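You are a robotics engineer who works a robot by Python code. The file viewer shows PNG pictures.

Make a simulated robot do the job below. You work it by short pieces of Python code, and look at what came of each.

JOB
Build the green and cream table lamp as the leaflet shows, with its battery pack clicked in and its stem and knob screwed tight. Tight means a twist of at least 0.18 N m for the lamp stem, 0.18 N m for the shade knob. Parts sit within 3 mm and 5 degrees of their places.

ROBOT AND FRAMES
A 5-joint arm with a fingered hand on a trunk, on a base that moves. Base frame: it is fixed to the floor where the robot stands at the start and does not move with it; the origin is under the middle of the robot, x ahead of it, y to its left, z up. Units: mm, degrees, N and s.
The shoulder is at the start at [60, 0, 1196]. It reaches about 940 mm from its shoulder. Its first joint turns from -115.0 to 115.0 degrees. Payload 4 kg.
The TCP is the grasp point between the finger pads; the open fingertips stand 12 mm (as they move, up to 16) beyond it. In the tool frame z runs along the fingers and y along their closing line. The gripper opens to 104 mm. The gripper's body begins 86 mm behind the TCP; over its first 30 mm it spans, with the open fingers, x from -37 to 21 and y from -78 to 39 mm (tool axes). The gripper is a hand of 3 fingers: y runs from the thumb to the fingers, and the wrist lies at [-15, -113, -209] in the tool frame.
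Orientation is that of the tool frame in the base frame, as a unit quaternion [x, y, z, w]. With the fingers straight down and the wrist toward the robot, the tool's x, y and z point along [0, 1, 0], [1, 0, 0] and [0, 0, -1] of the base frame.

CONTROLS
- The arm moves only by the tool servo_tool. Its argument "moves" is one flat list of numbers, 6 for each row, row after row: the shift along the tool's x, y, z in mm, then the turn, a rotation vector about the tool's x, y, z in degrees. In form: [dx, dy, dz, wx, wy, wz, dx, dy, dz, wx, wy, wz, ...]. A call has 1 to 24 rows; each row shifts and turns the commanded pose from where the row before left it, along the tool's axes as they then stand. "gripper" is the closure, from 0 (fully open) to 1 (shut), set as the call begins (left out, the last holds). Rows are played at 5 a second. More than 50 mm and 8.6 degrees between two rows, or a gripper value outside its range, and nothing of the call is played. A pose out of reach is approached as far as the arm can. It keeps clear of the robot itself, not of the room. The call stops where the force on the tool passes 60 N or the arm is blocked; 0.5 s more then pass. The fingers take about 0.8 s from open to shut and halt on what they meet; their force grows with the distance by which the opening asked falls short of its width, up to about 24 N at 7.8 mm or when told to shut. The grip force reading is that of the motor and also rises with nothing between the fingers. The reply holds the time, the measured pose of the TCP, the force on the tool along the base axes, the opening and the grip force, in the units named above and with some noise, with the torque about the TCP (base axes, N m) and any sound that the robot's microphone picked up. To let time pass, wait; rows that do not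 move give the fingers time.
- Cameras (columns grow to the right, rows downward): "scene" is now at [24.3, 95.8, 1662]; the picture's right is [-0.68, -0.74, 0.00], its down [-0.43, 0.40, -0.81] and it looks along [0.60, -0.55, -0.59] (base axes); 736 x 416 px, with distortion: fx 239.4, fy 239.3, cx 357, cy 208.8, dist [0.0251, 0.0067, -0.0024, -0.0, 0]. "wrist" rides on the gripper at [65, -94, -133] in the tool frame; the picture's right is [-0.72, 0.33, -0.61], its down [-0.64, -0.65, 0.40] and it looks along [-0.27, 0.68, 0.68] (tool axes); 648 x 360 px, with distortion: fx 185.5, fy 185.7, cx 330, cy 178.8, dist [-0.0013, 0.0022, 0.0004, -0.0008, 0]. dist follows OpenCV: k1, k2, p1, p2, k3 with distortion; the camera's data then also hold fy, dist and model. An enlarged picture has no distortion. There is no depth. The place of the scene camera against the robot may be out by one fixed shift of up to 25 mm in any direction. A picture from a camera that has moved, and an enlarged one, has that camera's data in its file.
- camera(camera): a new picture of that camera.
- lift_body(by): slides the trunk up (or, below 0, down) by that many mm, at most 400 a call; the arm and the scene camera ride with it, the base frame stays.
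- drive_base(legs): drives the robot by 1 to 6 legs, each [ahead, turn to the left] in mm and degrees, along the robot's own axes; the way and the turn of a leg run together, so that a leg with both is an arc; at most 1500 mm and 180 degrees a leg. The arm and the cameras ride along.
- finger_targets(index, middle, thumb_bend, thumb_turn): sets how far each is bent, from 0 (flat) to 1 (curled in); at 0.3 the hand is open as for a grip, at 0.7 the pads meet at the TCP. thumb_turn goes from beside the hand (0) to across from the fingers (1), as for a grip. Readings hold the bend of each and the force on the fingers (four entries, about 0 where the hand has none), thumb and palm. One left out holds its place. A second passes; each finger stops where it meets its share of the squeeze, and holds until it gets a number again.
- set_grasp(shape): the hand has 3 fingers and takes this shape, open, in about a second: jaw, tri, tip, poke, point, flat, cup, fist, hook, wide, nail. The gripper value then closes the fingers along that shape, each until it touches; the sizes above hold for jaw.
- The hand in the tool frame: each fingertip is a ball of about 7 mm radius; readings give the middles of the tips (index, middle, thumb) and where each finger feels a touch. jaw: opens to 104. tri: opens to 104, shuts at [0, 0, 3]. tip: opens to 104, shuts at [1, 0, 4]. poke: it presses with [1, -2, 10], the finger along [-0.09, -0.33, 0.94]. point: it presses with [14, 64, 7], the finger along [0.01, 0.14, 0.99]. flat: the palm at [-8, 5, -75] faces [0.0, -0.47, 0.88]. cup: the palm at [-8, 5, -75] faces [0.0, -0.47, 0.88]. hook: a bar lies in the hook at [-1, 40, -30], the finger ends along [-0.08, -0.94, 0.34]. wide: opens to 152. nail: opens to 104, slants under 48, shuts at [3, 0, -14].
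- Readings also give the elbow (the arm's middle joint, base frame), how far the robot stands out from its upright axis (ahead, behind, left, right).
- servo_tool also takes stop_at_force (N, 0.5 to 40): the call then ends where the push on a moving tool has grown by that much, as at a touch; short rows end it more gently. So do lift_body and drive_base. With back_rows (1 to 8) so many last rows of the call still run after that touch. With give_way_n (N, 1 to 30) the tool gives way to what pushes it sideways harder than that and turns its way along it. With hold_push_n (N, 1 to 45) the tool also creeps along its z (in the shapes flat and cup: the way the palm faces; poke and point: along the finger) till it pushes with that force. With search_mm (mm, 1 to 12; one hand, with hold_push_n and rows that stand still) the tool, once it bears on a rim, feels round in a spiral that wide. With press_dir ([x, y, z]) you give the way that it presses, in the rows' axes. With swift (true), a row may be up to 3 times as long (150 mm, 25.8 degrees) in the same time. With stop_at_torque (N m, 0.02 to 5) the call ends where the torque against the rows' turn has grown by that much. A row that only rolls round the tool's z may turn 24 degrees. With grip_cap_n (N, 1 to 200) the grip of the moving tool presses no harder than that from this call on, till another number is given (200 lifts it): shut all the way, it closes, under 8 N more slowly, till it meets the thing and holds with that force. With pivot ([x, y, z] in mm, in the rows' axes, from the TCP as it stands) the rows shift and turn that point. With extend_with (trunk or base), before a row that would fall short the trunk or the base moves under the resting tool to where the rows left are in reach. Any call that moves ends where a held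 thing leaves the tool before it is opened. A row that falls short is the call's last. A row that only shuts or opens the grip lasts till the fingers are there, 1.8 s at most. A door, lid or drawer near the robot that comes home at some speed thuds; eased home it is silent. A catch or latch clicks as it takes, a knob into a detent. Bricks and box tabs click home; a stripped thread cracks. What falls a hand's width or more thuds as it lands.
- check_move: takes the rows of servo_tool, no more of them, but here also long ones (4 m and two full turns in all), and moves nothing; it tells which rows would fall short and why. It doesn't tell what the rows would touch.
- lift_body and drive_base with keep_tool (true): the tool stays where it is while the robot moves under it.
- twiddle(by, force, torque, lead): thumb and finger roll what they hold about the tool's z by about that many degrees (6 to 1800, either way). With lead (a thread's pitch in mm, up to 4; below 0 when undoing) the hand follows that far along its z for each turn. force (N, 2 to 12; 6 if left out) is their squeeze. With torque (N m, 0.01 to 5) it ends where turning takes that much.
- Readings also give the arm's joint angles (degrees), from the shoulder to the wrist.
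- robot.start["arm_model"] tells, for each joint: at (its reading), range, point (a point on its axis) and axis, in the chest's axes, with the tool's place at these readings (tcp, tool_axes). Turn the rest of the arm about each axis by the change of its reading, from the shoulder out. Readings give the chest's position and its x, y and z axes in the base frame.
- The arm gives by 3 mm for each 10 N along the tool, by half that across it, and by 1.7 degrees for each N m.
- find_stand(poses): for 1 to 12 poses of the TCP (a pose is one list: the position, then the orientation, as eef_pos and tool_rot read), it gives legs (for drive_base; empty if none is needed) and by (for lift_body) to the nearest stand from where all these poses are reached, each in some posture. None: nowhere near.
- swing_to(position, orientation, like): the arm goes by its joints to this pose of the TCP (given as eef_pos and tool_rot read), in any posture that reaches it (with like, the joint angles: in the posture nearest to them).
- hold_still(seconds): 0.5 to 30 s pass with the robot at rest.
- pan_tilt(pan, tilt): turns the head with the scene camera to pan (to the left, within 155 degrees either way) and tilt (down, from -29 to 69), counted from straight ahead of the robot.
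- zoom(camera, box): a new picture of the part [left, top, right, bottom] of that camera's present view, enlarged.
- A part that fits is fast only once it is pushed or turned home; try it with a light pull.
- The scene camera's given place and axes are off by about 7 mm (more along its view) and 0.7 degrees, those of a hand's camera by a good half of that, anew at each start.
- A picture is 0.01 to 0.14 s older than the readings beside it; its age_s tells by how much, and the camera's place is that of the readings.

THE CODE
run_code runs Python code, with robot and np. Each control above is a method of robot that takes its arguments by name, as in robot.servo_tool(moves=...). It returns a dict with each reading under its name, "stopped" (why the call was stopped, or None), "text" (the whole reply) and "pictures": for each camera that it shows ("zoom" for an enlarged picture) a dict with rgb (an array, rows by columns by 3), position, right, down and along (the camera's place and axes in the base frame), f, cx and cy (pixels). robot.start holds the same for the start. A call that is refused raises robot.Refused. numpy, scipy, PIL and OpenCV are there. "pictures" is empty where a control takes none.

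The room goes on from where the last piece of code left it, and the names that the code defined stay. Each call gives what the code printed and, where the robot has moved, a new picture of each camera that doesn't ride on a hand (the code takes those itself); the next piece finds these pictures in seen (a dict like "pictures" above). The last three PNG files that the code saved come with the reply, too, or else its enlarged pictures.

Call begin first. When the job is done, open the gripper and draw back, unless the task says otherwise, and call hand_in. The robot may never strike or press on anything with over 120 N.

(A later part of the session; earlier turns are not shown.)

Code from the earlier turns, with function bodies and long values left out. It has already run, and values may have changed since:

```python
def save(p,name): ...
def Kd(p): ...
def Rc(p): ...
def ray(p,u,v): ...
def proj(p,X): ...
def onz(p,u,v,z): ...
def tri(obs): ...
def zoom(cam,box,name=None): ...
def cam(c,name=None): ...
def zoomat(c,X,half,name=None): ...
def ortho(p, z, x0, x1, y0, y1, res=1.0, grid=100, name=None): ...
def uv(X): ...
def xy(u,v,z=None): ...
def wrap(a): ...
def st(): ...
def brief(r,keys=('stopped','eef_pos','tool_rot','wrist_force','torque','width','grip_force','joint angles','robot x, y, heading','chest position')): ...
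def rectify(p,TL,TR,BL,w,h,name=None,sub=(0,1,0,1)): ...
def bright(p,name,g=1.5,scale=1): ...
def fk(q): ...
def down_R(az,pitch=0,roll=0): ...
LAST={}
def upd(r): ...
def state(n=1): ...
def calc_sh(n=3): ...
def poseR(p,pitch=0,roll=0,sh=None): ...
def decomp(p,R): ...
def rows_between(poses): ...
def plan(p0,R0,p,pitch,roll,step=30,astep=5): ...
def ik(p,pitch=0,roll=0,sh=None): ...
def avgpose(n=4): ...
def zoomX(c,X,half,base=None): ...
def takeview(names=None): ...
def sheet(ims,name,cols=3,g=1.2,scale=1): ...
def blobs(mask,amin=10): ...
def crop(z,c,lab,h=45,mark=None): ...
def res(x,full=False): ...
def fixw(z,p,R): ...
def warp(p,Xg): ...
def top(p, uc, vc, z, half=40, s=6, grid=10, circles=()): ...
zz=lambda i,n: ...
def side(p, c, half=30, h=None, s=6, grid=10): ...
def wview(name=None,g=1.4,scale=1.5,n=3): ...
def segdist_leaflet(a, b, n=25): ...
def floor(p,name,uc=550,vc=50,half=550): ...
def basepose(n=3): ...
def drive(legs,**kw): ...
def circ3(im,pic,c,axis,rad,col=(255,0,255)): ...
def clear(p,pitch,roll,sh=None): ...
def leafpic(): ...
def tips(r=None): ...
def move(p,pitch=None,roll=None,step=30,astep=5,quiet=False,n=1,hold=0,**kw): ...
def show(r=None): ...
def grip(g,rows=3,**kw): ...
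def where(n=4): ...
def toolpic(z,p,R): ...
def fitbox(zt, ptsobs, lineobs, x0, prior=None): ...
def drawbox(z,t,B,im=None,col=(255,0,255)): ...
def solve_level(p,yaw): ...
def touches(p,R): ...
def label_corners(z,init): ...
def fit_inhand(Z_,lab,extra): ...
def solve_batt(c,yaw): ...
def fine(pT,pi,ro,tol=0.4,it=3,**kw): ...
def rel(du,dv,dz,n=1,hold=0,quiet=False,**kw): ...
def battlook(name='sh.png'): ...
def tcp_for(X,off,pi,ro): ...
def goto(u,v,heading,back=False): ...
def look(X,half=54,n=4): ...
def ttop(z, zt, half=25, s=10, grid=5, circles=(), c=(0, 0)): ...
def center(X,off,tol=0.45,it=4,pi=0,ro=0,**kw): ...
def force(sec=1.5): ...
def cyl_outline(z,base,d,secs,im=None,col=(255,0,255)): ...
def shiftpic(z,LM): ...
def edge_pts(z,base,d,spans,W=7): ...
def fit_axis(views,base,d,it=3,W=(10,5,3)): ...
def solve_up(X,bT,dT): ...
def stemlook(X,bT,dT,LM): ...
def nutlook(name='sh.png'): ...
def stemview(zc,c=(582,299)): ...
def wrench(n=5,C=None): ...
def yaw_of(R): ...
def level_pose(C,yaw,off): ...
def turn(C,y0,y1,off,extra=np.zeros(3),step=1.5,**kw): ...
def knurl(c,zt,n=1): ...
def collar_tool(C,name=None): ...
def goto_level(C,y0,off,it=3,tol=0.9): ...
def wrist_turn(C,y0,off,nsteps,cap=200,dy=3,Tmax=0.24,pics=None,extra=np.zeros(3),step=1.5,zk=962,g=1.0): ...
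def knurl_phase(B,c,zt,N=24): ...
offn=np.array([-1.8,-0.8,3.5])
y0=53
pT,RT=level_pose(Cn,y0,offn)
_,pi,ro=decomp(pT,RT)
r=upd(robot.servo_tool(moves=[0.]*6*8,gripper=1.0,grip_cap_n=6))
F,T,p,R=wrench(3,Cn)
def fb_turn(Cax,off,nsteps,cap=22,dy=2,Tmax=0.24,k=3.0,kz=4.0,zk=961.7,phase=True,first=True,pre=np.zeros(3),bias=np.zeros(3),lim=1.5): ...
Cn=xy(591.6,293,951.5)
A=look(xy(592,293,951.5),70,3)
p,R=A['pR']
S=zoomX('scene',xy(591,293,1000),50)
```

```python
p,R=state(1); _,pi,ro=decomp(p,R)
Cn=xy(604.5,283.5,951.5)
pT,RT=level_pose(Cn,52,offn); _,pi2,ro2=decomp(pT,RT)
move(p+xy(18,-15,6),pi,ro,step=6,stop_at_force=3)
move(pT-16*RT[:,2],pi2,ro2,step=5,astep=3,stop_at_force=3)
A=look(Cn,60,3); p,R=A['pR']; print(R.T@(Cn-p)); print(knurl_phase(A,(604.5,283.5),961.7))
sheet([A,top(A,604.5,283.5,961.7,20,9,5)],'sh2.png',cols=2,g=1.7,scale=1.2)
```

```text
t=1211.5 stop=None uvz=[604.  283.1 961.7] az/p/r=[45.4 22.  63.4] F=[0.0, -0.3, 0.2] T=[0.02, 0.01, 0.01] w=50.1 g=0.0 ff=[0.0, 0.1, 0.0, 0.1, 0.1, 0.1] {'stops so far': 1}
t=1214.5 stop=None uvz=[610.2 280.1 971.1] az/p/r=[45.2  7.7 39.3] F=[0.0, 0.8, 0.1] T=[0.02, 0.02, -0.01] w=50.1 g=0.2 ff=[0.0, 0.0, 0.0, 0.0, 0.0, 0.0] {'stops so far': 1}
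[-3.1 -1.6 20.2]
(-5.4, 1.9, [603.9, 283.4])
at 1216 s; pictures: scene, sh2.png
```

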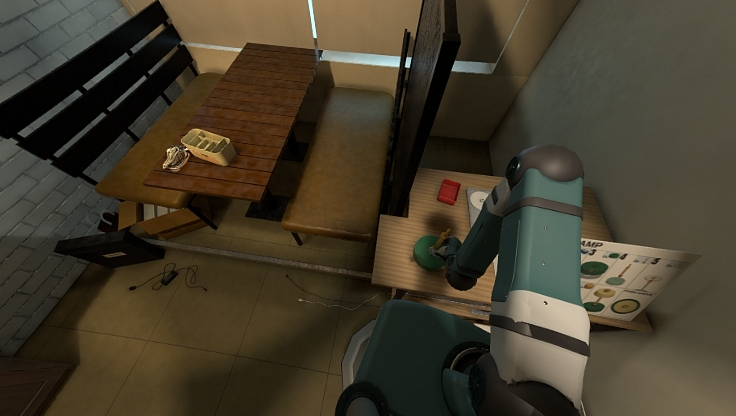

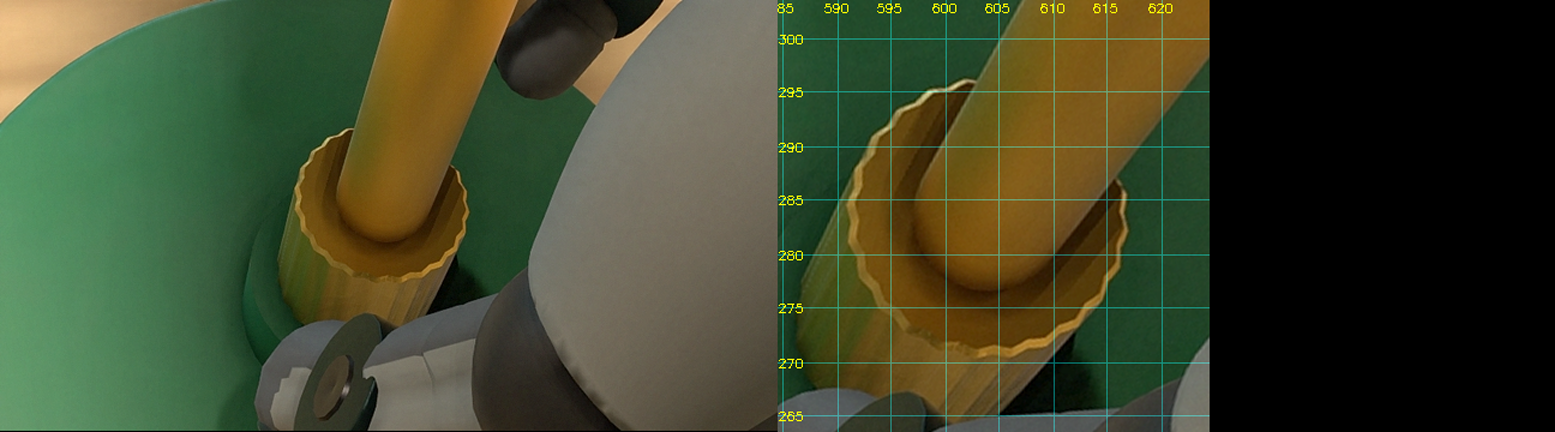

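```python
Cn=xy(604.4,282.9,954); offn=np.array([0.0,-0.8,3.5]); y0=52
pT,RT=level_pose(Cn,y0,offn); _,pi,ro=decomp(pT,RT)
move(pT-3*RT[:,2],pi,ro,step=5,stop_at_force=3)
goto_level(Cn,y0,offn)
r=upd(robot.servo_tool(moves=[0.]*6*8,gripper=1.0,grip_cap_n=10)); show(r)
def rec(n,tag=''):
    for i in range(n):
        r=upd(robot.hold_still(seconds=0.5)); print(tag,r['time'],'F',uv(np.array(r['mean force'])),'Tz',r['torque'][2],'z',r['eef_pos'][2],r['finger forces'],r['fingertips'])
rec(2,'grip')
for k in range(3):
    r=rel(0,0,-2,n=1,quiet=True); print('move',r['time'],uv(np.array(r['wrist_force'])),r['eef_pos'][2]); rec(3)
rec(4)
```

```text
t=1217.6 stop=None uvz=[606.5 281.5 959.4] az/p/r=[45.6  6.9 39. ] F=[-0.9, -0.6, 0.9] T=[0.0, 0.01, 0.01] w=50.1 g=0.1 ff=[0.1, 0.0, 0.0, 0.1, 0.0, 0.0] {'stops so far': 1}
pinch at [604.1 282.4 953.7] 52.2 None
t=1228.1 stop=None uvz=[606.  282.4 956.7] az/p/r=[45.8  7.2 38.8] F=[-0.1, 1.5, -0.8] T=[-0.03, -0.03, 0.01] w=18.7 g=7.0 ff=[4.6, 2.6, 0.0, 0.0, 6.4, 0.0] {'mean force': [0.25, 0.59, 0.13], 'touch': [[3.9, 9.6, 2.9], [-9.6, 10.7, 4.9], [-0.1, -13.0, 3.2]], 'stops so far': 1}
grip 1228.6 F [-0.7  1.2  0.3] Tz 0.0 z 956.7 [4.5, 2.6, 0.1, 0.1, 6.5, 0.0] [[5.8, 15.1, 3.8], [-11.5, 15.3, 3.6], [-0.4, -19.7, 3.1]]
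grip 1229.1 F [-0.6  1.1  0. ] Tz 0.02 z 956.7 [4.5, 2.6, 0.0, 0.1, 6.5, 0.1] [[5.8, 15.1, 3.8], [-11.5, 15.3, 3.6], [-0.4, -19.7, 3.1]]
move 1230.0 [-1.1  0.4  2. ] 954.5
 1230.5 F [-0.3  0.9  2.6] Tz 0.01 z 954.6 [6.0, 4.7, 0.0, 0.1, 10.1, 0.1] [[5.8, 15.1, 3.8], [-10.8, 15.5, 4.9], [-0.4, -19.7, 3.1]]
 1231.0 F [-0.5  0.6  3.5] Tz -0.02 z 954.4 [7.4, 4.7, 0.0, 0.0, 10.7, 0.0] [[6.5, 14.4, 3.9], [-10.8, 15.5, 4.9], [-0.4, -19.7, 3.1]]
 1231.5 F [-0.6  0.9  3.4] Tz -0.04 z 954.4 [7.4, 4.8, 0.1, 0.0, 10.8, 0.0] [[6.5, 14.4, 3.9], [-10.8, 15.5, 4.9], [-0.4, -19.7, 3.1]]
move 1232.5 [1.2 0.9 6.5] 954.0
 1233.0 F [-0.4  0.1  6. ] Tz 0.03 z 954.0 [7.3, 4.9, 0.0, 0.0, 11.3, 0.1] [[6.5, 14.4, 3.9], [-10.8, 15.5, 4.9], [-0.4, -19.7, 3.1]]
 1233.5 F [-0.2  0.2  6. ] Tz -0.03 z 954.0 [7.4, 5.0, 0.0, 0.0, 11.1, 0.0] [[6.5, 14.4, 3.9], [-10.8, 15.5, 4.9], [-0.4, -19.7, 3.1]]
 1234.0 F [-0.4  0.2  6.1] Tz 0.01 z 954.0 [7.4, 5.0, 0.0, 0.1, 11.1, 0.0] [[6.5, 14.4, 3.9], [-10.8, 15.5, 4.9], [-0.4, -19.7, 3.1]]
move 1235.0 [-1.5  1.9 10.8] 954.6
 1235.5 F [-1.2  1.1  9.3] Tz 0.01 z 954.6 [8.0, 5.3, 0.0, 0.0, 11.5, 0.1] [[6.5, 14.4, 3.9], [-10.9, 15.2, 2.6], [-0.4, -19.7, 3.1]]
 1236.0 F [-1.   1.1  9.9] Tz 0.02 z 954.7 [7.9, 5.3, 0.0, 0.1, 11.5, 0.0] [[6.5, 14.4, 3.9], [-10.9, 15.2, 2.6], [-0.4, -19.7, 3.1]]
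 1236.5 F [-1.   1.2  9.8] Tz 0.01 z 954.7 [8.1, 5.3, 0.0, 0.1, 11.5, 0.0] [[6.5, 14.4, 3.9], [-10.9, 15.2, 2.6], [-0.4, -19.7, 3.1]]
 1237.0 F [-1.2  1.6  9.5] Tz 0.01 z 954.7 [7.9, 5.2, 0.0, 0.1, 11.5, 0.1] [[6.5, 14.4, 3.9], [-10.9, 15.2, 2.6], [-0.4, -19.7, 3.1]]
 1237.5 F [-1.4  0.7  9.6] Tz 0.0 z 954.7 [6.5, 4.6, 0.0, 0.0, 11.0, 0.0] [[6.6, 15.0, 4.4], [-11.3, 15.6, 4.5], [-0.4, -19.7, 3.1]]
 1238.0 F [-0.9 -0.3 10.2] Tz -0.03 z 954.3 [6.5, 4.6, 0.0, 0.1, 11.4, 0.0] [[6.6, 15.0, 4.4], [-11.3, 15.6, 4.5], [0.3, -17.9, 2.6]]
 1238.5 F [-1.2 -0.1 10.3] Tz -0.02 z 954.3 [6.4, 4.7, 0.1, 0.0, 11.6, 0.1] [[6.6, 15.0, 4.4], [-11.3, 15.6, 4.5], [0.3, -17.9, 2.6]]
at 1239 s; pictures: scene
```

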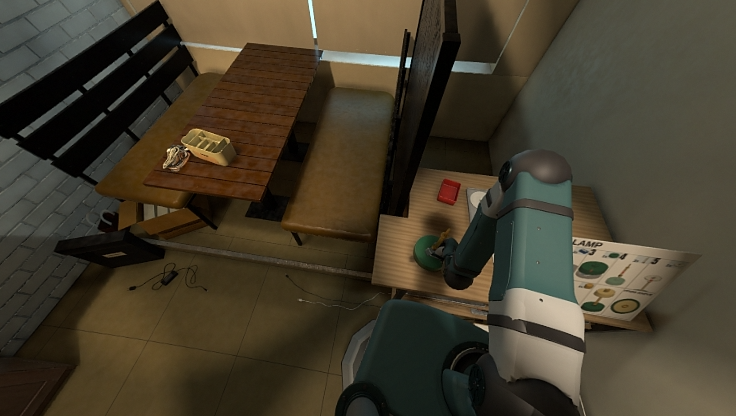

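```python
for k in range(3):
    r=rel(0,0,-2,n=1,quiet=True); print('move',r['time'],uv(np.array(r['wrist_force'])),r['eef_pos'][2]); rec(2)
    if LAST['eef_pos'][2]<951: break
print(LAST['touch'])
```

```text
move 1239.5 [-1.4 -0.4 12.3] 953.2
 1240.0 F [-1.6 -0.  12.6] Tz -0.02 z 953.2 [6.3, 6.4, 0.0, 0.0, 12.0, 0.1] [[6.3, 13.9, 3.9], [-11.0, 15.6, 3.1], [-0.1, -19.0, 3.3]]
 1240.5 F [-1.7 -0.3 12.1] Tz 0.0 z 953.2 [6.3, 6.4, 0.1, 0.1, 12.0, 0.1] [[6.3, 13.9, 3.9], [-11.0, 15.6, 3.1], [-0.1, -19.0, 3.3]]
move 1241.3 [-1.5  0.1 14.4] 952.7
 1241.8 F [-1.7 -0.2 15.3] Tz 0.03 z 951.9 [6.1, 9.2, 0.1, 0.0, 12.4, 0.1] [[6.3, 13.9, 3.9], [-11.4, 14.8, 3.1], [-0.1, -19.0, 3.3]]
 1242.3 F [-2.2  0.1 15.1] Tz 0.0 z 951.9 [6.1, 9.1, 0.0, 0.0, 12.5, 0.0] [[6.3, 13.9, 3.9], [-11.4, 14.8, 3.1], [-0.1, -19.0, 3.3]]
move 1243.2 [-3.2  2.2 19.3] 953.3
 1243.7 F [-1.8  2.3 19.3] Tz 0.07 z 952.9 [7.2, 15.1, 0.0, 0.0, 12.0, 0.0] [[5.8, 13.5, 2.8], [-10.8, 14.0, 2.0], [1.3, -19.0, 2.6]]
 1244.2 F [-1.   1.9 18.9] Tz 0.04 z 952.9 [7.2, 15.0, 0.1, 0.0, 12.0, 0.1] [[5.8, 13.5, 2.8], [-10.8, 14.0, 2.0], [1.3, -19.0, 2.6]]
[[3.6, 10.5, 1.6], [-12.6, 10.7, 8.2], [1.5, -13.4, 2.7]]
at 1244 s; pictures: scene
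```

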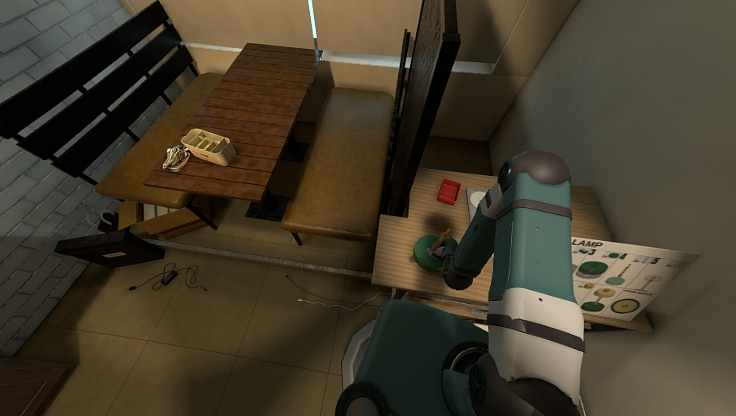

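```python
rel(0,0,11,n=3,quiet=True); rec(1)
grip(0.55,4,grip_cap_n=8)
A=look(Cn,60,2); print(knurl_phase(A,(604.5,283.5),961.7))
def tilt_of(R):
    up=R.T@[0,0,1.]; return round(np.degrees(np.arctan2(up[0],-up[2])),1)
Cn=xy(604.4,282.9,953); offn=np.array([0.3,-0.8,3.5])
for yaw in [60,58,56,54,44,40,38]: print(yaw,tilt_of(level_pose(Cn,yaw,offn)[1]))
p,R=state(1); y=yaw_of(R)
r=turn(Cn,y,58,offn,step=1.5,stop_at_force=2.5); show(r)
goto_level(Cn,58,offn)
A=look(Cn,60,2); print(knurl_phase(A,(604.5,283.5),961.7), force(1))
W=robot.camera(camera='wrist')['pictures']['wrist']; S=zoomX('scene',xy(604,283,1020),50)
sheet([W,S],'sh2.png',cols=2,g=1.7,scale=1.2)
```

```text
1246.1 F [-1.9  2.4  0.2] Tz 0.01 z 953.6 [7.0, 4.1, 0.0, 0.0, 8.9, 0.1] [[5.3, 15.6, 3.6], [-11.6, 15.7, 2.9], [-0.5, -18.8, 2.7]]
t=1248.0 stop=None uvz=[605.4 283.2 955.5] az/p/r=[45.8  7.1 38.9] F=[0.4, 0.7, 0.6] T=[-0.01, -0.01, -0.01] w=46.9 g=0.0 ff=[0.0, 0.1, 0.0, 0.0, 0.0, 0.0] {'mean force': [0.18, 0.65, -0.71], 'stops so far': 1}
(-5.4, 1.9, [603.9, 284.1])
60 18.4
58 20.1
56 22.0
54 23.9
44 35.6
40 41.8
38 45.5
t=1251.0 stop=None uvz=[606.6 283.  956.9] az/p/r=[45.9  4.5 31.4] F=[-0.1, -0.7, -1.1] T=[0.0, 0.04, -0.01] w=46.9 g=0.0 ff=[0.1, 0.0, 0.0, 0.0, 0.1, 0.1] {'stops so far': 1}
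pinch at [604.9 283.2 953.7] 58.0 None
(-5.3, 1.9, [605.2, 283.4]) [ 0.1 -0.3  0.1]
at 1256 s; pictures: scene, sh2.png
```

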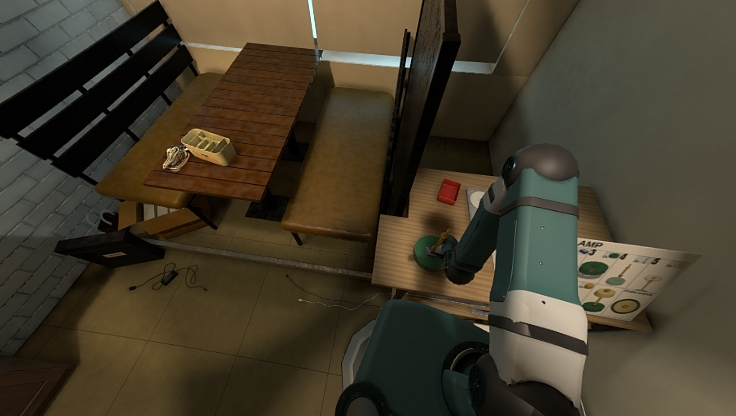

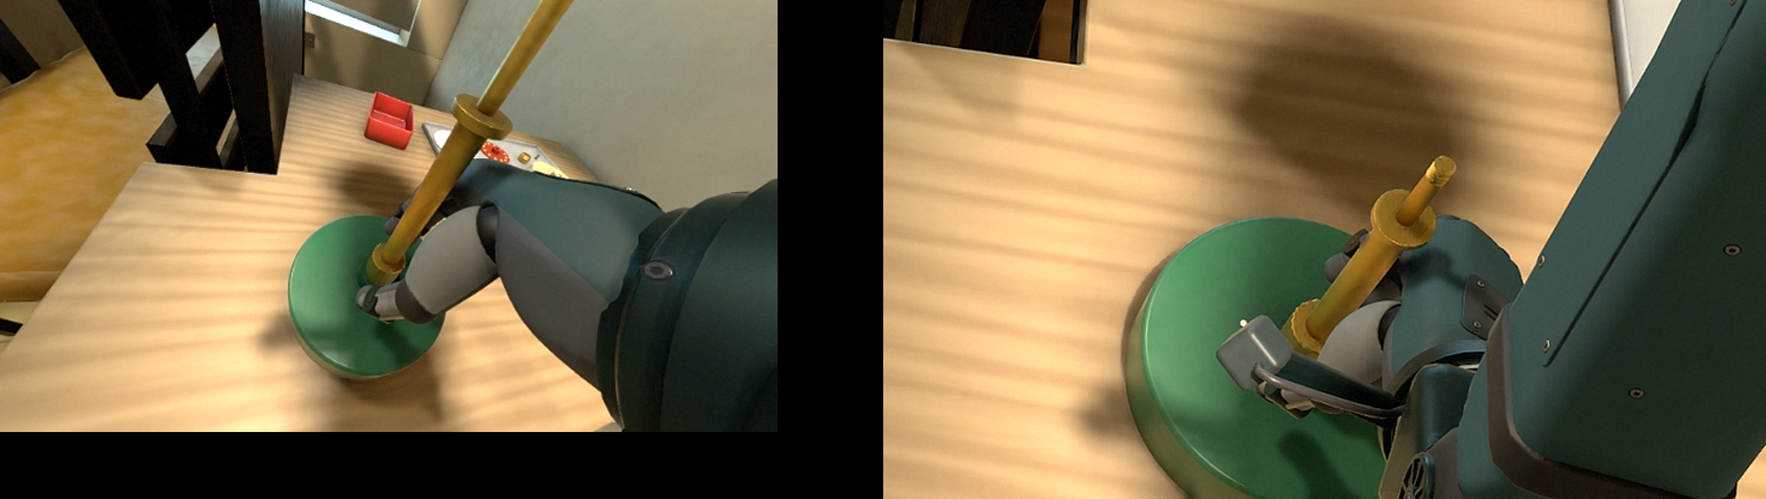

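```python
def st_turn(Cax,off,nsteps,cap=16,dy=3,Tmax=0.24,zk=961.7,phase=True,first=True,bias=np.zeros(3),Fmax=6.5,step=1.5,pics=None):
    if first: r=upd(robot.servo_tool(moves=[0.]*6*12,gripper=1.0,grip_cap_n=cap))
    log=[]; F,T,p,R=wrench(2,Cax); y=yaw_of(R); Cc=p+R@off; r=LAST
    for i in range(nsteps+1):
        if i:
            r=turn(Cc,y,y-dy,off,extra=bias,step=step); Cc=Cc+bias; y-=dy
            Ti=r['torque'][2]; F,T,p,R=wrench(3,Cax)
        else: Ti=T[2]
        ph=''
        if phase:
            B=fixw(zoomX('wrist',np.array([Cax[0],Cax[1],zk]),54),p,R); ph=knurl_phase(B,tuple(uv(Cax)[:2]),zk)
            xc=R.T@(xy(ph[2][0],ph[2][1],Cax[2])-p); ph=(ph,xc.round(1).tolist())
            if pics is not None: pics.append(top(B,*uv(Cax)[:2],zk,16,10,0))
        log.append((y,Ti,T[2])); Ft=R.T@xy(*F)
        print(r['stopped'],'yaw %.1f'%yaw_of(R),'F',F.round(1).tolist(),'Ftool',Ft.round(1).tolist(),'Tz %.2f %.3f'%(Ti,T[2]),uv(p+R@off),LAST['finger forces'][:2],LAST['finger forces'][4],'touch',LAST.get('touch'),ph,r.get('heard',''))
        if T[2]>Tmax or np.linalg.norm(F[:2])>Fmax or abs(F[2])>15: break
        if LAST['fingertips'][0][1]<LAST['fingertips'][1][1]-6 and LAST['shape']=='jaw': print('slipping out'); break
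    return log
r=turn(Cn,58,56.5,offn,step=1.5)
pics=[]; log=st_turn(xy(605,283.3,953),offn,5,cap=16,pics=pics); sheet(pics,'sh.png',cols=6,g=1.8)
```

```text
None yaw 56.5 F [-2.1, 0.6, 1.2] Ftool [2.4, -0.6, -0.3] Tz -0.03 -0.034 [604.8 283.3 953.5] [12.3, 3.6] 15.9 touch [[5.3, 9.8, 3.6], [-7.7, 11.4, 3.3], [0.7, -12.8, 2.7]] ((-5.3, 1.9, [605.2, 283.2]), [-0.2, -0.7, 3.8]) 
None yaw 53.5 F [-1.2, 0.8, 1.6] Ftool [1.9, -0.1, -0.8] Tz -0.01 -0.006 [604.5 283.5 953.5] [12.2, 4.9] 16.0 touch [[4.8, 9.5, 3.7], [-7.2, 11.1, 3.9], [-1.2, -13.0, 3.0]] ((-5.3, 1.9, [605.3, 283.3]), [-0.6, -0.4, 3.6]) 
None yaw 50.8 F [-0.8, 2.0, 0.9] Ftool [2.1, 1.0, 0.1] Tz 0.04 0.043 [603.4 282.8 953.1] [12.9, 5.3] 15.4 touch [[4.4, 10.2, 3.7], [-9.4, 12.2, 4.2], [-0.6, -12.7, 1.5]] ((-5.2, 1.8, [604.5, 282.6]), [-0.6, -0.3, 3.1]) 
None yaw 47.7 F [0.5, 2.1, 1.0] Ftool [1.4, 1.9, -0.3] Tz 0.07 0.094 [603.2 282.9 953.1] [13.4, 5.9] 14.5 touch [[5.0, 11.8, 4.3], [-9.3, 12.5, 3.2], [-1.2, -12.5, 2.9]] ((-5.8, 1.8, [604.7, 282.6]), [-0.9, 0.0, 2.9]) 
None yaw 44.7 F [1.0, 2.1, 0.1] Ftool [0.7, 2.2, 0.3] Tz 0.12 0.108 [602.9 283.1 953.1] [14.9, 6.5] 15.6 touch [[3.0, 11.5, 3.6], [-8.5, 11.7, 4.0], [-0.2, -13.1, 3.0]] ((7.1, 1.8, [604.8, 282.8]), [-1.1, 0.3, 2.7]) 
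None yaw 41.9 F [0.8, 3.3, 1.6] Ftool [2.5, 2.8, -0.0] Tz 0.16 0.141 [603.1 285.  954. ] [15.3, 7.7] 14.6 touch [[3.7, 11.4, 2.7], [-9.3, 11.9, 4.9], [0.0, -13.1, 2.7]] ((5.2, 1.8, [605.5, 285.1]), [-1.5, 1.1, 3.3])
at 1272 s; pictures: scene, sh.png
```

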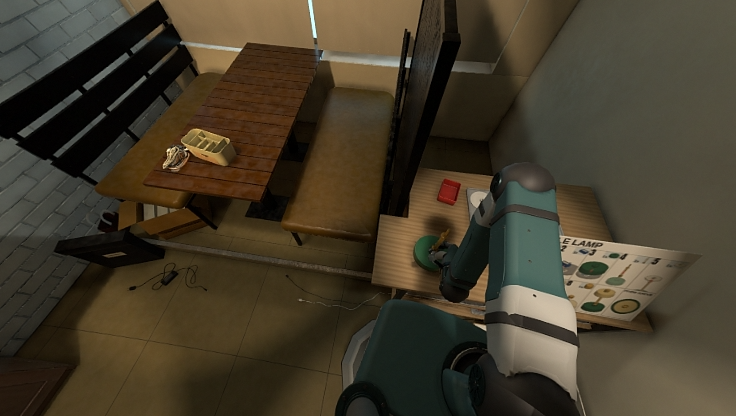

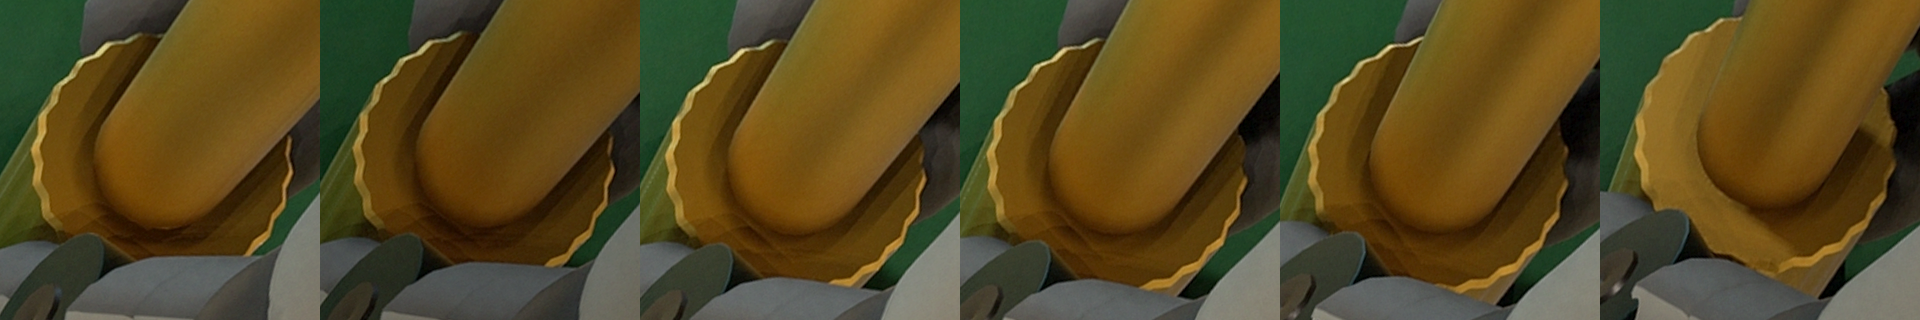

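```python
p,R=state(1); yh=R[:,1].copy(); xh=np.cross(yh,[0,0,-1.]); print(uv(xh),tilt_of(R))
pics=[]; log=st_turn(xy(605.3,284.5,953),offn,3,cap=16,dy=2,step=1,first=False,bias=0.3*yh-0.3*xh,pics=pics); sheet(pics,'sh.png',cols=6,g=1.8); print(tips())
```

```text
[-0.7  0.7  0. ] 39.3
None yaw 41.9 F [0.6, 3.3, 1.6] Ftool [2.6, 2.6, 0.0] Tz 0.12 0.120 [603.1 285.  954. ] [15.1, 7.9] 14.6 touch [[3.5, 11.4, 3.3], [-9.9, 11.9, 4.7], [0.5, -12.3, 2.9]] ((5.0, 1.8, [605.5, 285.1]), [-1.5, 1.1, 3.3]) 
None yaw 39.7 F [-0.6, 3.8, 1.7] Ftool [3.6, 2.0, 1.0] Tz 0.13 0.154 [603.5 285.2 954.2] [15.1, 9.8] 14.9 touch [[3.9, 11.0, 2.7], [-9.9, 12.0, 4.8], [0.2, -12.4, 3.3]] ((3.8, 1.9, [605.8, 285.1]), [-1.7, 0.9, 3.3]) 
None yaw 37.8 F [-2.5, 4.0, 3.4] Ftool [5.7, 0.5, 1.0] Tz 0.22 0.153 [603.3 284.2 953.6] [15.8, 11.4] 16.2 touch [[4.1, 11.0, 3.1], [-10.8, 12.3, 6.0], [-0.1, -12.6, 2.4]] ((3.1, 1.9, [605.0, 283.5]), [-1.2, 0.1, 2.8]) 
None yaw 35.7 F [0.5, 2.8, 3.5] Ftool [4.0, 2.0, -0.6] Tz 0.16 0.129 [603.5 284.3 953.9] [15.1, 12.8] 16.2 touch [[4.2, 12.5, 2.2], [-10.7, 11.6, 6.3], [-0.1, -12.5, 3.2]] ((2.5, 2.0, [605.1, 283.5]), [-1.4, 0.0, 2.9]) 
[[611.9 296.4 957.3]
 [621.9 287.6 945.5]
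 [589.5 273.4 953.1]]
at 1280 s; pictures: scene, sh.png
```

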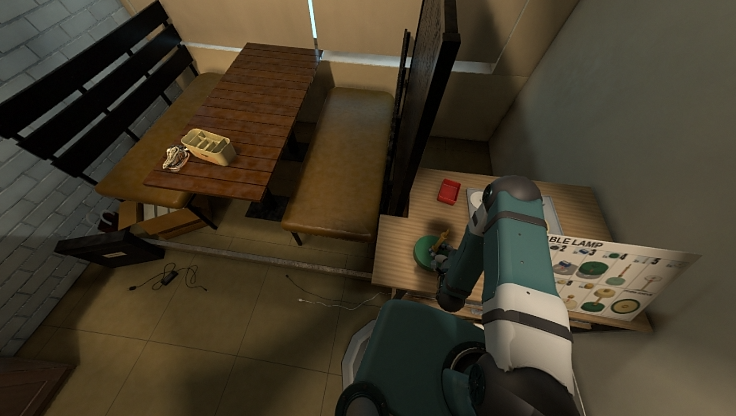

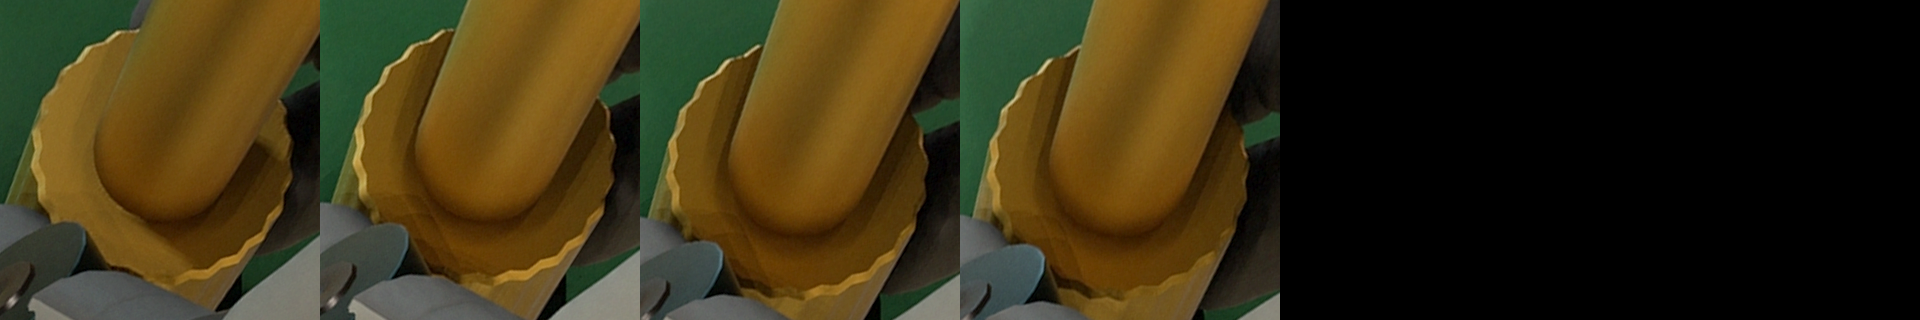

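```python
grip(0.55,4,grip_cap_n=8)
Cn=xy(605,283.6,953.5); p,R=state(1)
r=turn(p+R@offn,yaw_of(R),52,offn,step=1.5,extra=Cn-(p+R@offn),stop_at_force=3); show(r)
goto_level(Cn,52,offn)
A=look(Cn,60,1); print(knurl_phase(A,(604.5,283.5),961.7))
r=upd(robot.servo_tool(moves=[0.]*6*10,gripper=1.0,grip_cap_n=12)); show(r)
for k in range(4):
    r=rel(-6,1.8,0,n=3,quiet=True); F=force(0.5); print(uv(np.array(LAST['eef_pos'])),F,LAST['finger forces'],LAST['touch'])
    if np.linalg.norm(F[:2])>9: break
grip(0.55,4,grip_cap_n=8)
A=look(xy(582,290,953),60,2); print(knurl_phase(A,(582,290),961.7)); sheet([A,top(A,582,290,961.7,20,9,5)],'sh2.png',cols=2,g=1.7,scale=1.2)
```

```text
t=1282.8 stop=None uvz=[605.5 282.6 955.9] az/p/r=[45.4 22.3 63.7] F=[0.2, -0.3, 0.4] T=[-0.01, -0.04, -0.02] w=47.9 g=0.1 ff=[0.1, 0.0, 0.0, 0.0, 0.0, 0.1] {'mean force': [0.68, -0.43, 0.1], 'stops so far': 1}
t=1286.0 stop=None uvz=[608.6 282.1 955.7] az/p/r=[45.3  6.6 38.5] F=[-0.7, 0.3, -0.4] T=[-0.03, -0.04, 0.01] w=47.9 g=0.0 ff=[0.0, 0.1, 0.1, 0.0, 0.0, 0.0] {'stops so far': 1}
pinch at [605.4 284.4 952.7] 52.1 None
(2.9, 1.9, [604.2, 282.8])
t=1297.2 stop=None uvz=[607.4 284.  955.6] az/p/r=[45.6  7.2 38.6] F=[0.8, 1.3, -0.4] T=[0.02, 0.01, -0.03] w=17.7 g=8.1 ff=[5.2, 2.6, 0.1, 0.0, 8.0, 0.0] {'mean force': [-0.06, 0.44, 0.27], 'touch': [[5.0, 8.6, 3.3], [-9.6, 9.6, 5.4], [-0.2, -14.9, 2.8]], 'stops so far': 1}
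[603.2 284.8 956.4] [ 6.7 -0.3 -0. ] [6.5, 8.6, 0.1, 0.0, 9.2, 0.0] [[3.1, 10.0, 2.1], [-9.4, 11.0, 4.5], [-2.6, -14.2, 1.6]]
[595.9 288.9 956.8] [ 3.   5.6 -0.2] [0.6, 8.4, 0.0, 0.1, 5.1, 0.0] [[1.4, 5.9, -3.0], [-12.4, 11.7, 3.6], [-2.2, -8.4, -0.8]]
[585.1 288.4 957.2] [ 6.3  0.2 -0.2] [0.0, 5.2, 0.0, 0.0, 0.0, 7.1] [None, [-14.0, 5.8, 1.8], None]
Traceback (most recent call last):
  File "code123", line 8, in <module>
    r=rel(-6,1.8,0,n=3,quiet=True); F=force(0.5); print(uv(np.array(LAST['eef_pos'])),F,LAST['finger forces'],LAST['touch'])
                                                                                                              ~~~~^^^^^^^^^
KeyError: 'touch'
at 1306 s; pictures: scene, 1994_zoom.png
```

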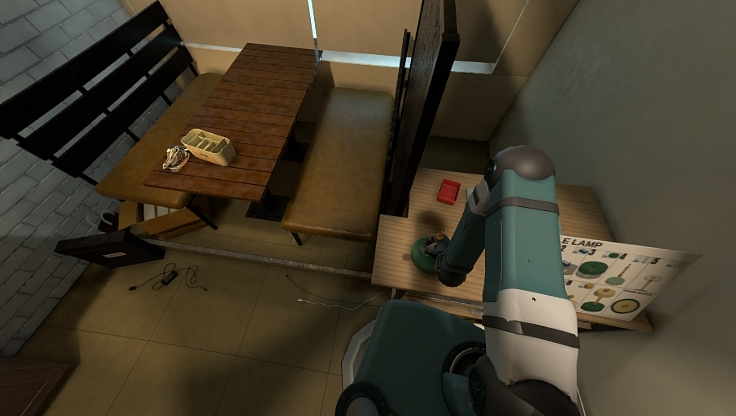

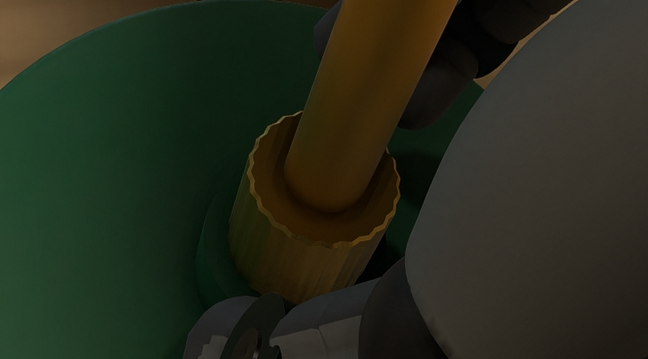

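```python
print(LAST['text'])
grip(0.55,4,grip_cap_n=8)
rel(16,-5,2,n=6,stop_at_force=4); print(force(1),LAST['finger forces'])
A=look(xy(595,288,953),70,2); print(knurl_phase(A,(595,288),961.7)); W=robot.camera(camera='wrist')['pictures']['wrist']; S=zoomX('scene',xy(595,288,1020),50)
sheet([A,top(A,595,288,961.7,20,9,5),W,S],'sh2.png',cols=2,g=1.7,scale=1.1)
```

```text
time: 1305.5
eef_pos: [633.3, -108.4, 959.4]
tool_rot: [0.566, 0.789, 0.142, -0.194]
wrist_force: [4.6, -6.3, 2.1]
mean force: [5.17, -5.53, 2.38]
torque: [0.49, 0.35, 0.09]
width: 0.0
grip_force: 11.9
shape: jaw
bend: [0.71, 0.71, 0.69, 1.0]
finger forces: [0.0, 0.1, 0.0, 0.0, 0.0, 8.0]
fingertips: [[5.6, 2.1, 3.1], [-11.3, 1.9, 3.3], [-0.8, -6.6, 1.3]]
joint angles: [-12.6, 71.9, 0.0, 128.0, 0.0, -65.2, 41.1]
elbow: [617.1, -183.1, 1482.8]
trunk travel left (down, up): [-927.0, 63.0]
robot x, y, heading: [353.6, -478.3, 37.6]
stands out: [483.0, 286.0, 326.0, 326.0]
chest position: [355.4, -477.8, 1414.3]
chest axes: [[0.7917, 0.6109, 0.0001], [-0.6109, 0.7917, 0.0009], [0.0005, -0.0007, 1.0]]
head pan, tilt: [24.9, 60.1]
stops so far: 1
t=1307.8 stop=None uvz=[567.8 289.8 961.4] az/p/r=[51.2  8.4 42.5] F=[5.6, -5.4, 2.8] T=[0.45, 0.38, 0.08] w=45.5 g=0.0 ff=[0.0, 0.0, 0.1, 0.1, 0.0, 8.0] {'mean force': [4.77, -5.96, 3.22], 'stops so far': 1}
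t=1309.5 stop=stopped in row 3: the force on the tool changed by as much as was asked; the commanded pose now lies on the row's line, as far along as the tool got uvz=[571.5 288.7 959.9] az/p/r=[50.5  8.  42.1] F=[5.2, -5.3, 1.5] T=[0.42, 0.38, 0.13] w=45.5 g=0.0 ff=[0.0, 0.0, 0.0, 0.0, 0.0, 7.6] {'stops so far': 1, 'stopped in row 3': "the force on the tool changed by as much as was asked; the commanded pose now lies on the row's line, as far along as the tool got"}
[ 7.2 -1.7  1.9] [0.0, 0.0, 0.1, 0.1, 0.0, 7.6]
(-5.1, 4.9, [595.0, 286.5])
at 1312 s; pictures: scene, sh2.png
```

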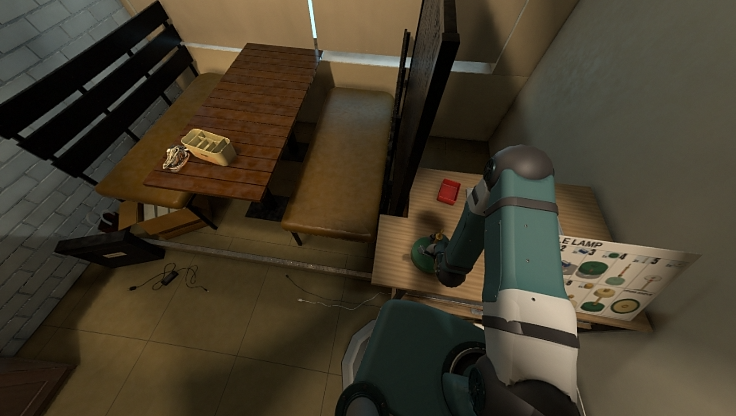

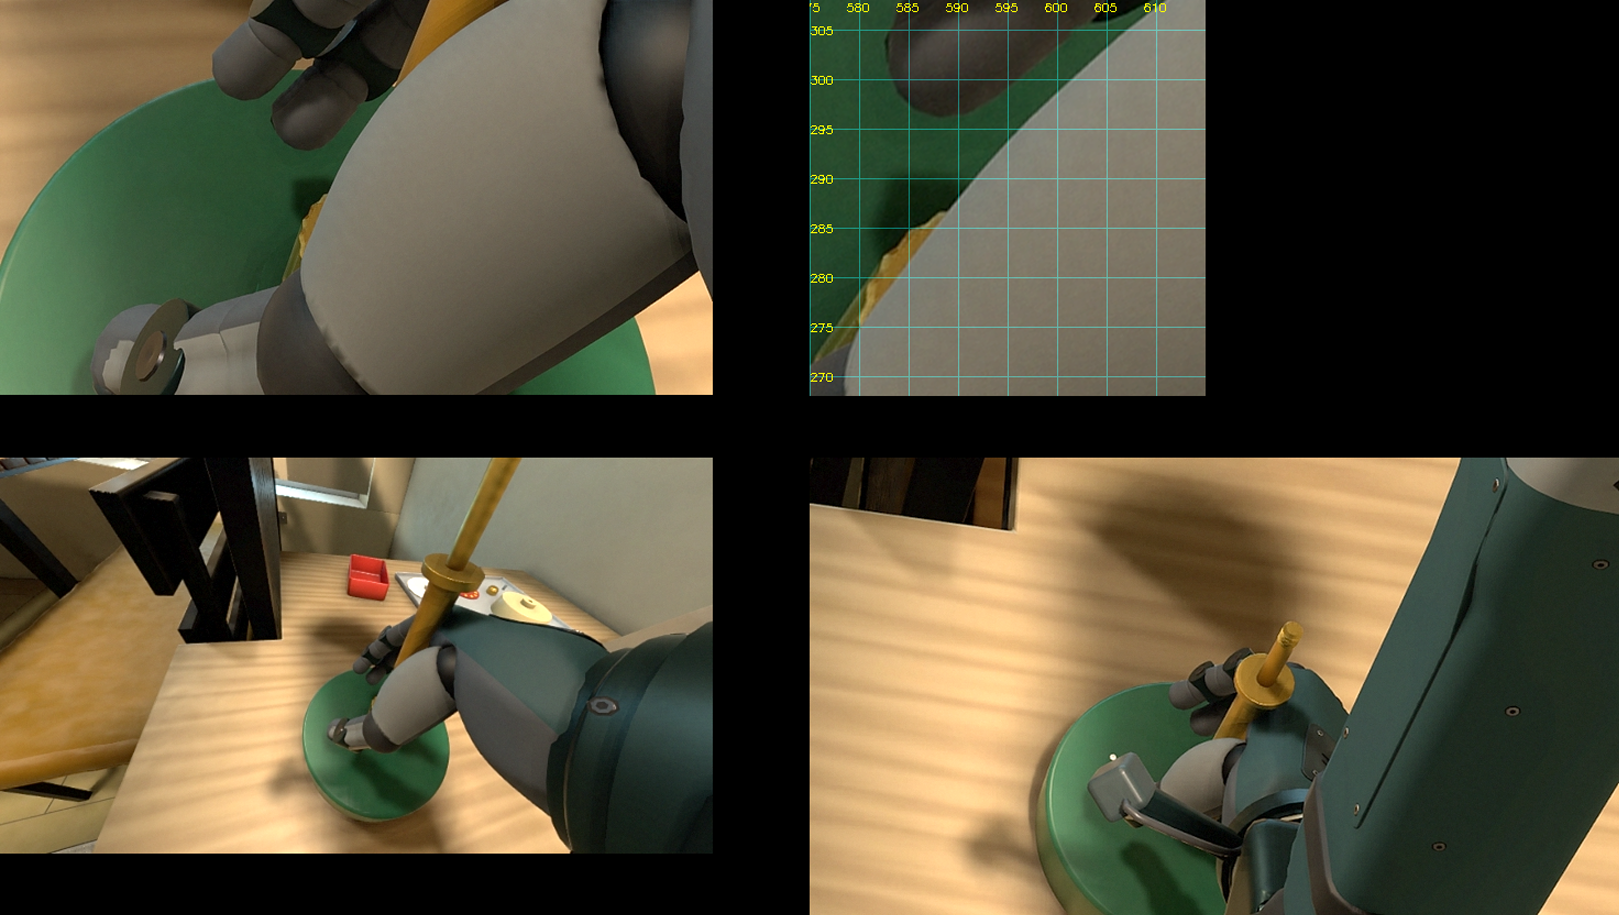

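```python
for k in range(12):
    p,R=state(1); _,pi,ro=decomp(p,R)
    r=move(p+xy(3,-0.8,0),pi,ro,step=1.0,quiet=True); F=force(0.5)
    print(r['stopped'],uv(np.array(LAST['eef_pos'])),round(pi,1),round(ro,1),F,LAST['finger forces'],[k for k in r if k not in robot.start and k!='pictures'])
    if LAST['finger forces'][5]<0.5 and np.linalg.norm(F)<1.5: break
A=look(xy(595,288,953),70,2); W=robot.camera(camera='wrist')['pictures']['wrist']; S=zoomX('scene',xy(595,288,1020),50)
sheet([A,top(A,595,280,961.7,20,9,5),W,S],'sh2.png',cols=2,g=1.7,scale=1.1)
```

```text
None [574.6 287.8 960.4] 8.0 42.1 [ 6.7 -1.6  0.4] [0.0, 0.0, 0.0, 0.0, 0.0, 6.7] ["joints allow a turn about the tool's z of", 'stops so far']
None [578.1 287.3 959.1] 8.2 42.1 [ 6.1 -1.4 -1.3] [0.0, 0.2, 0.1, 0.1, 0.0, 6.3] ["joints allow a turn about the tool's z of", 'stops so far']
None [582.8 286.5 959. ] 8.3 41.7 [ 1.9 -0.8 -0.8] [0.1, 0.1, 0.0, 0.0, 0.0, 0.0] ["joints allow a turn about the tool's z of", 'stops so far']
None [587.5 286.6 959.5] 7.9 41.1 [-0.   0.   0.1] [0.0, 0.0, 0.1, 0.0, 0.0, 0.1] ["joints allow a turn about the tool's z of", 'stops so far']
at 1322 s; pictures: scene, sh2.png
```

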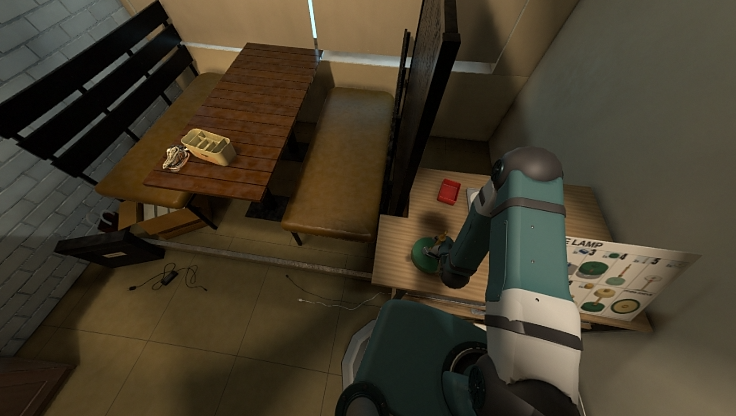

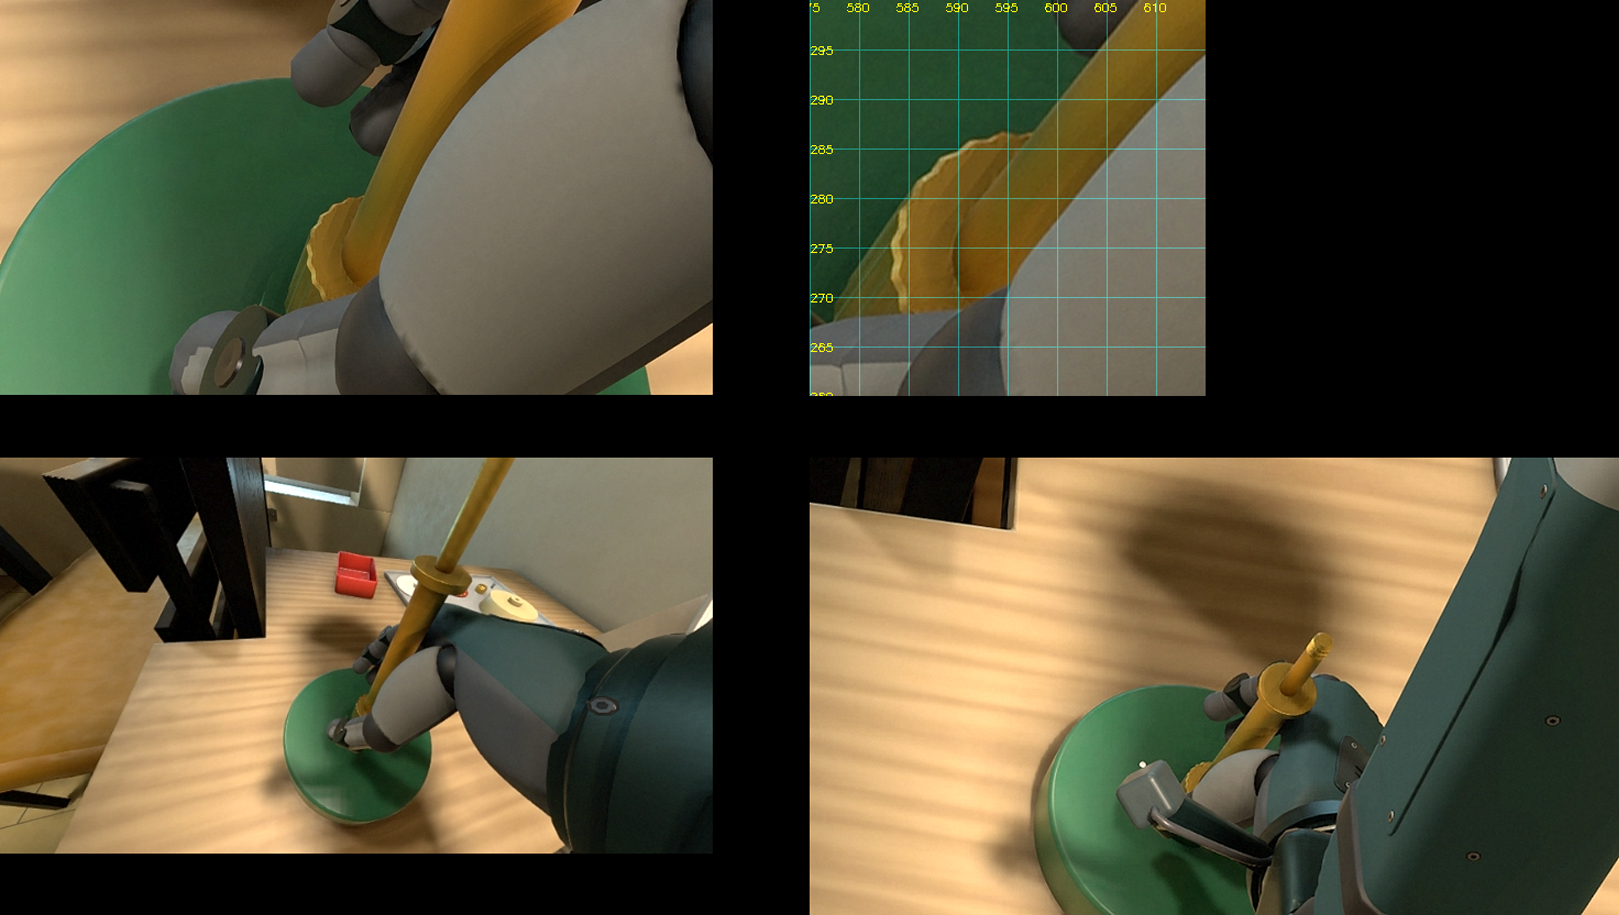

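```python
p,R=state(1); _,pi,ro=decomp(p,R)
r=move(p+xy(18,-16,6),pi,ro,step=3,stop_at_force=3); print(r['text'])
p,R=state(1)
r=move(p+xy(22,-16,50),pi,ro,step=8,stop_at_force=3)
A=look(xy(596,274.5,990),80,3); print(knurl_phase(A,(596,274.5),961.7)); 
sheet([A,top(A,596,274.5,961.7,20,9,5)],'sh2.png',cols=2,g=1.7,scale=1.1)
```

```text
t=1325.6 stop=None uvz=[605.1 270.7 965. ] az/p/r=[45.7  7.8 41.2] F=[0.4, 0.2, 0.2] T=[-0.03, 0.0, -0.02] w=45.5 g=0.1 ff=[0.0, 0.0, 0.1, 0.0, 0.0, 0.1] {'stops so far': 1}
time: 1325.6
eef_pos: [647.4, -142.3, 965.0]
tool_rot: [0.6, 0.764, 0.146, -0.187]
wrist_force: [0.4, 0.2, 0.2]
torque: [-0.03, 0.0, -0.02]
width: 45.5
grip_force: 0.1
shape: jaw
bend: [0.52, 0.52, 0.53, 1.0]
finger forces: [0.0, 0.0, 0.1, 0.0, 0.0, 0.1]
fingertips: [[5.9, 30.1, 4.0], [-10.8, 31.2, 4.8], [0.2, -31.2, 2.6]]
joint angles: [-7.7, 71.7, 0.0, 131.2, 0.0, -67.7, 40.9]
elbow: [637.6, -202.1, 1484.4]
joints allow a turn about the tool's z of: [0.0, 0.0]
trunk travel left (down, up): [-926.0, 64.0]
robot x, y, heading: [353.6, -478.3, 37.6]
stands out: [490.0, 286.0, 326.0, 326.0]
chest position: [354.3, -476.5, 1412.8]
chest axes: [[0.7916, 0.611, 0.0], [-0.611, 0.7916, 0.0], [0.0, 0.0, 1.0]]
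head pan, tilt: [24.9, 60.1]
stops so far: 1
t=1329.4 stop=None uvz=[ 627.7  254.4 1014.2] az/p/r=[41.6  7.8 41. ] F=[-0.4, -0.4, -0.4] T=[0.01, 0.02, -0.02] w=45.5 g=0.0 ff=[0.0, 0.0, 0.0, 0.1, 0.0, 0.1] {'stops so far': 1}
(-7.3, 1.2, [596.7, 273.8])
at 1331 s; pictures: scene, sh2.png
```

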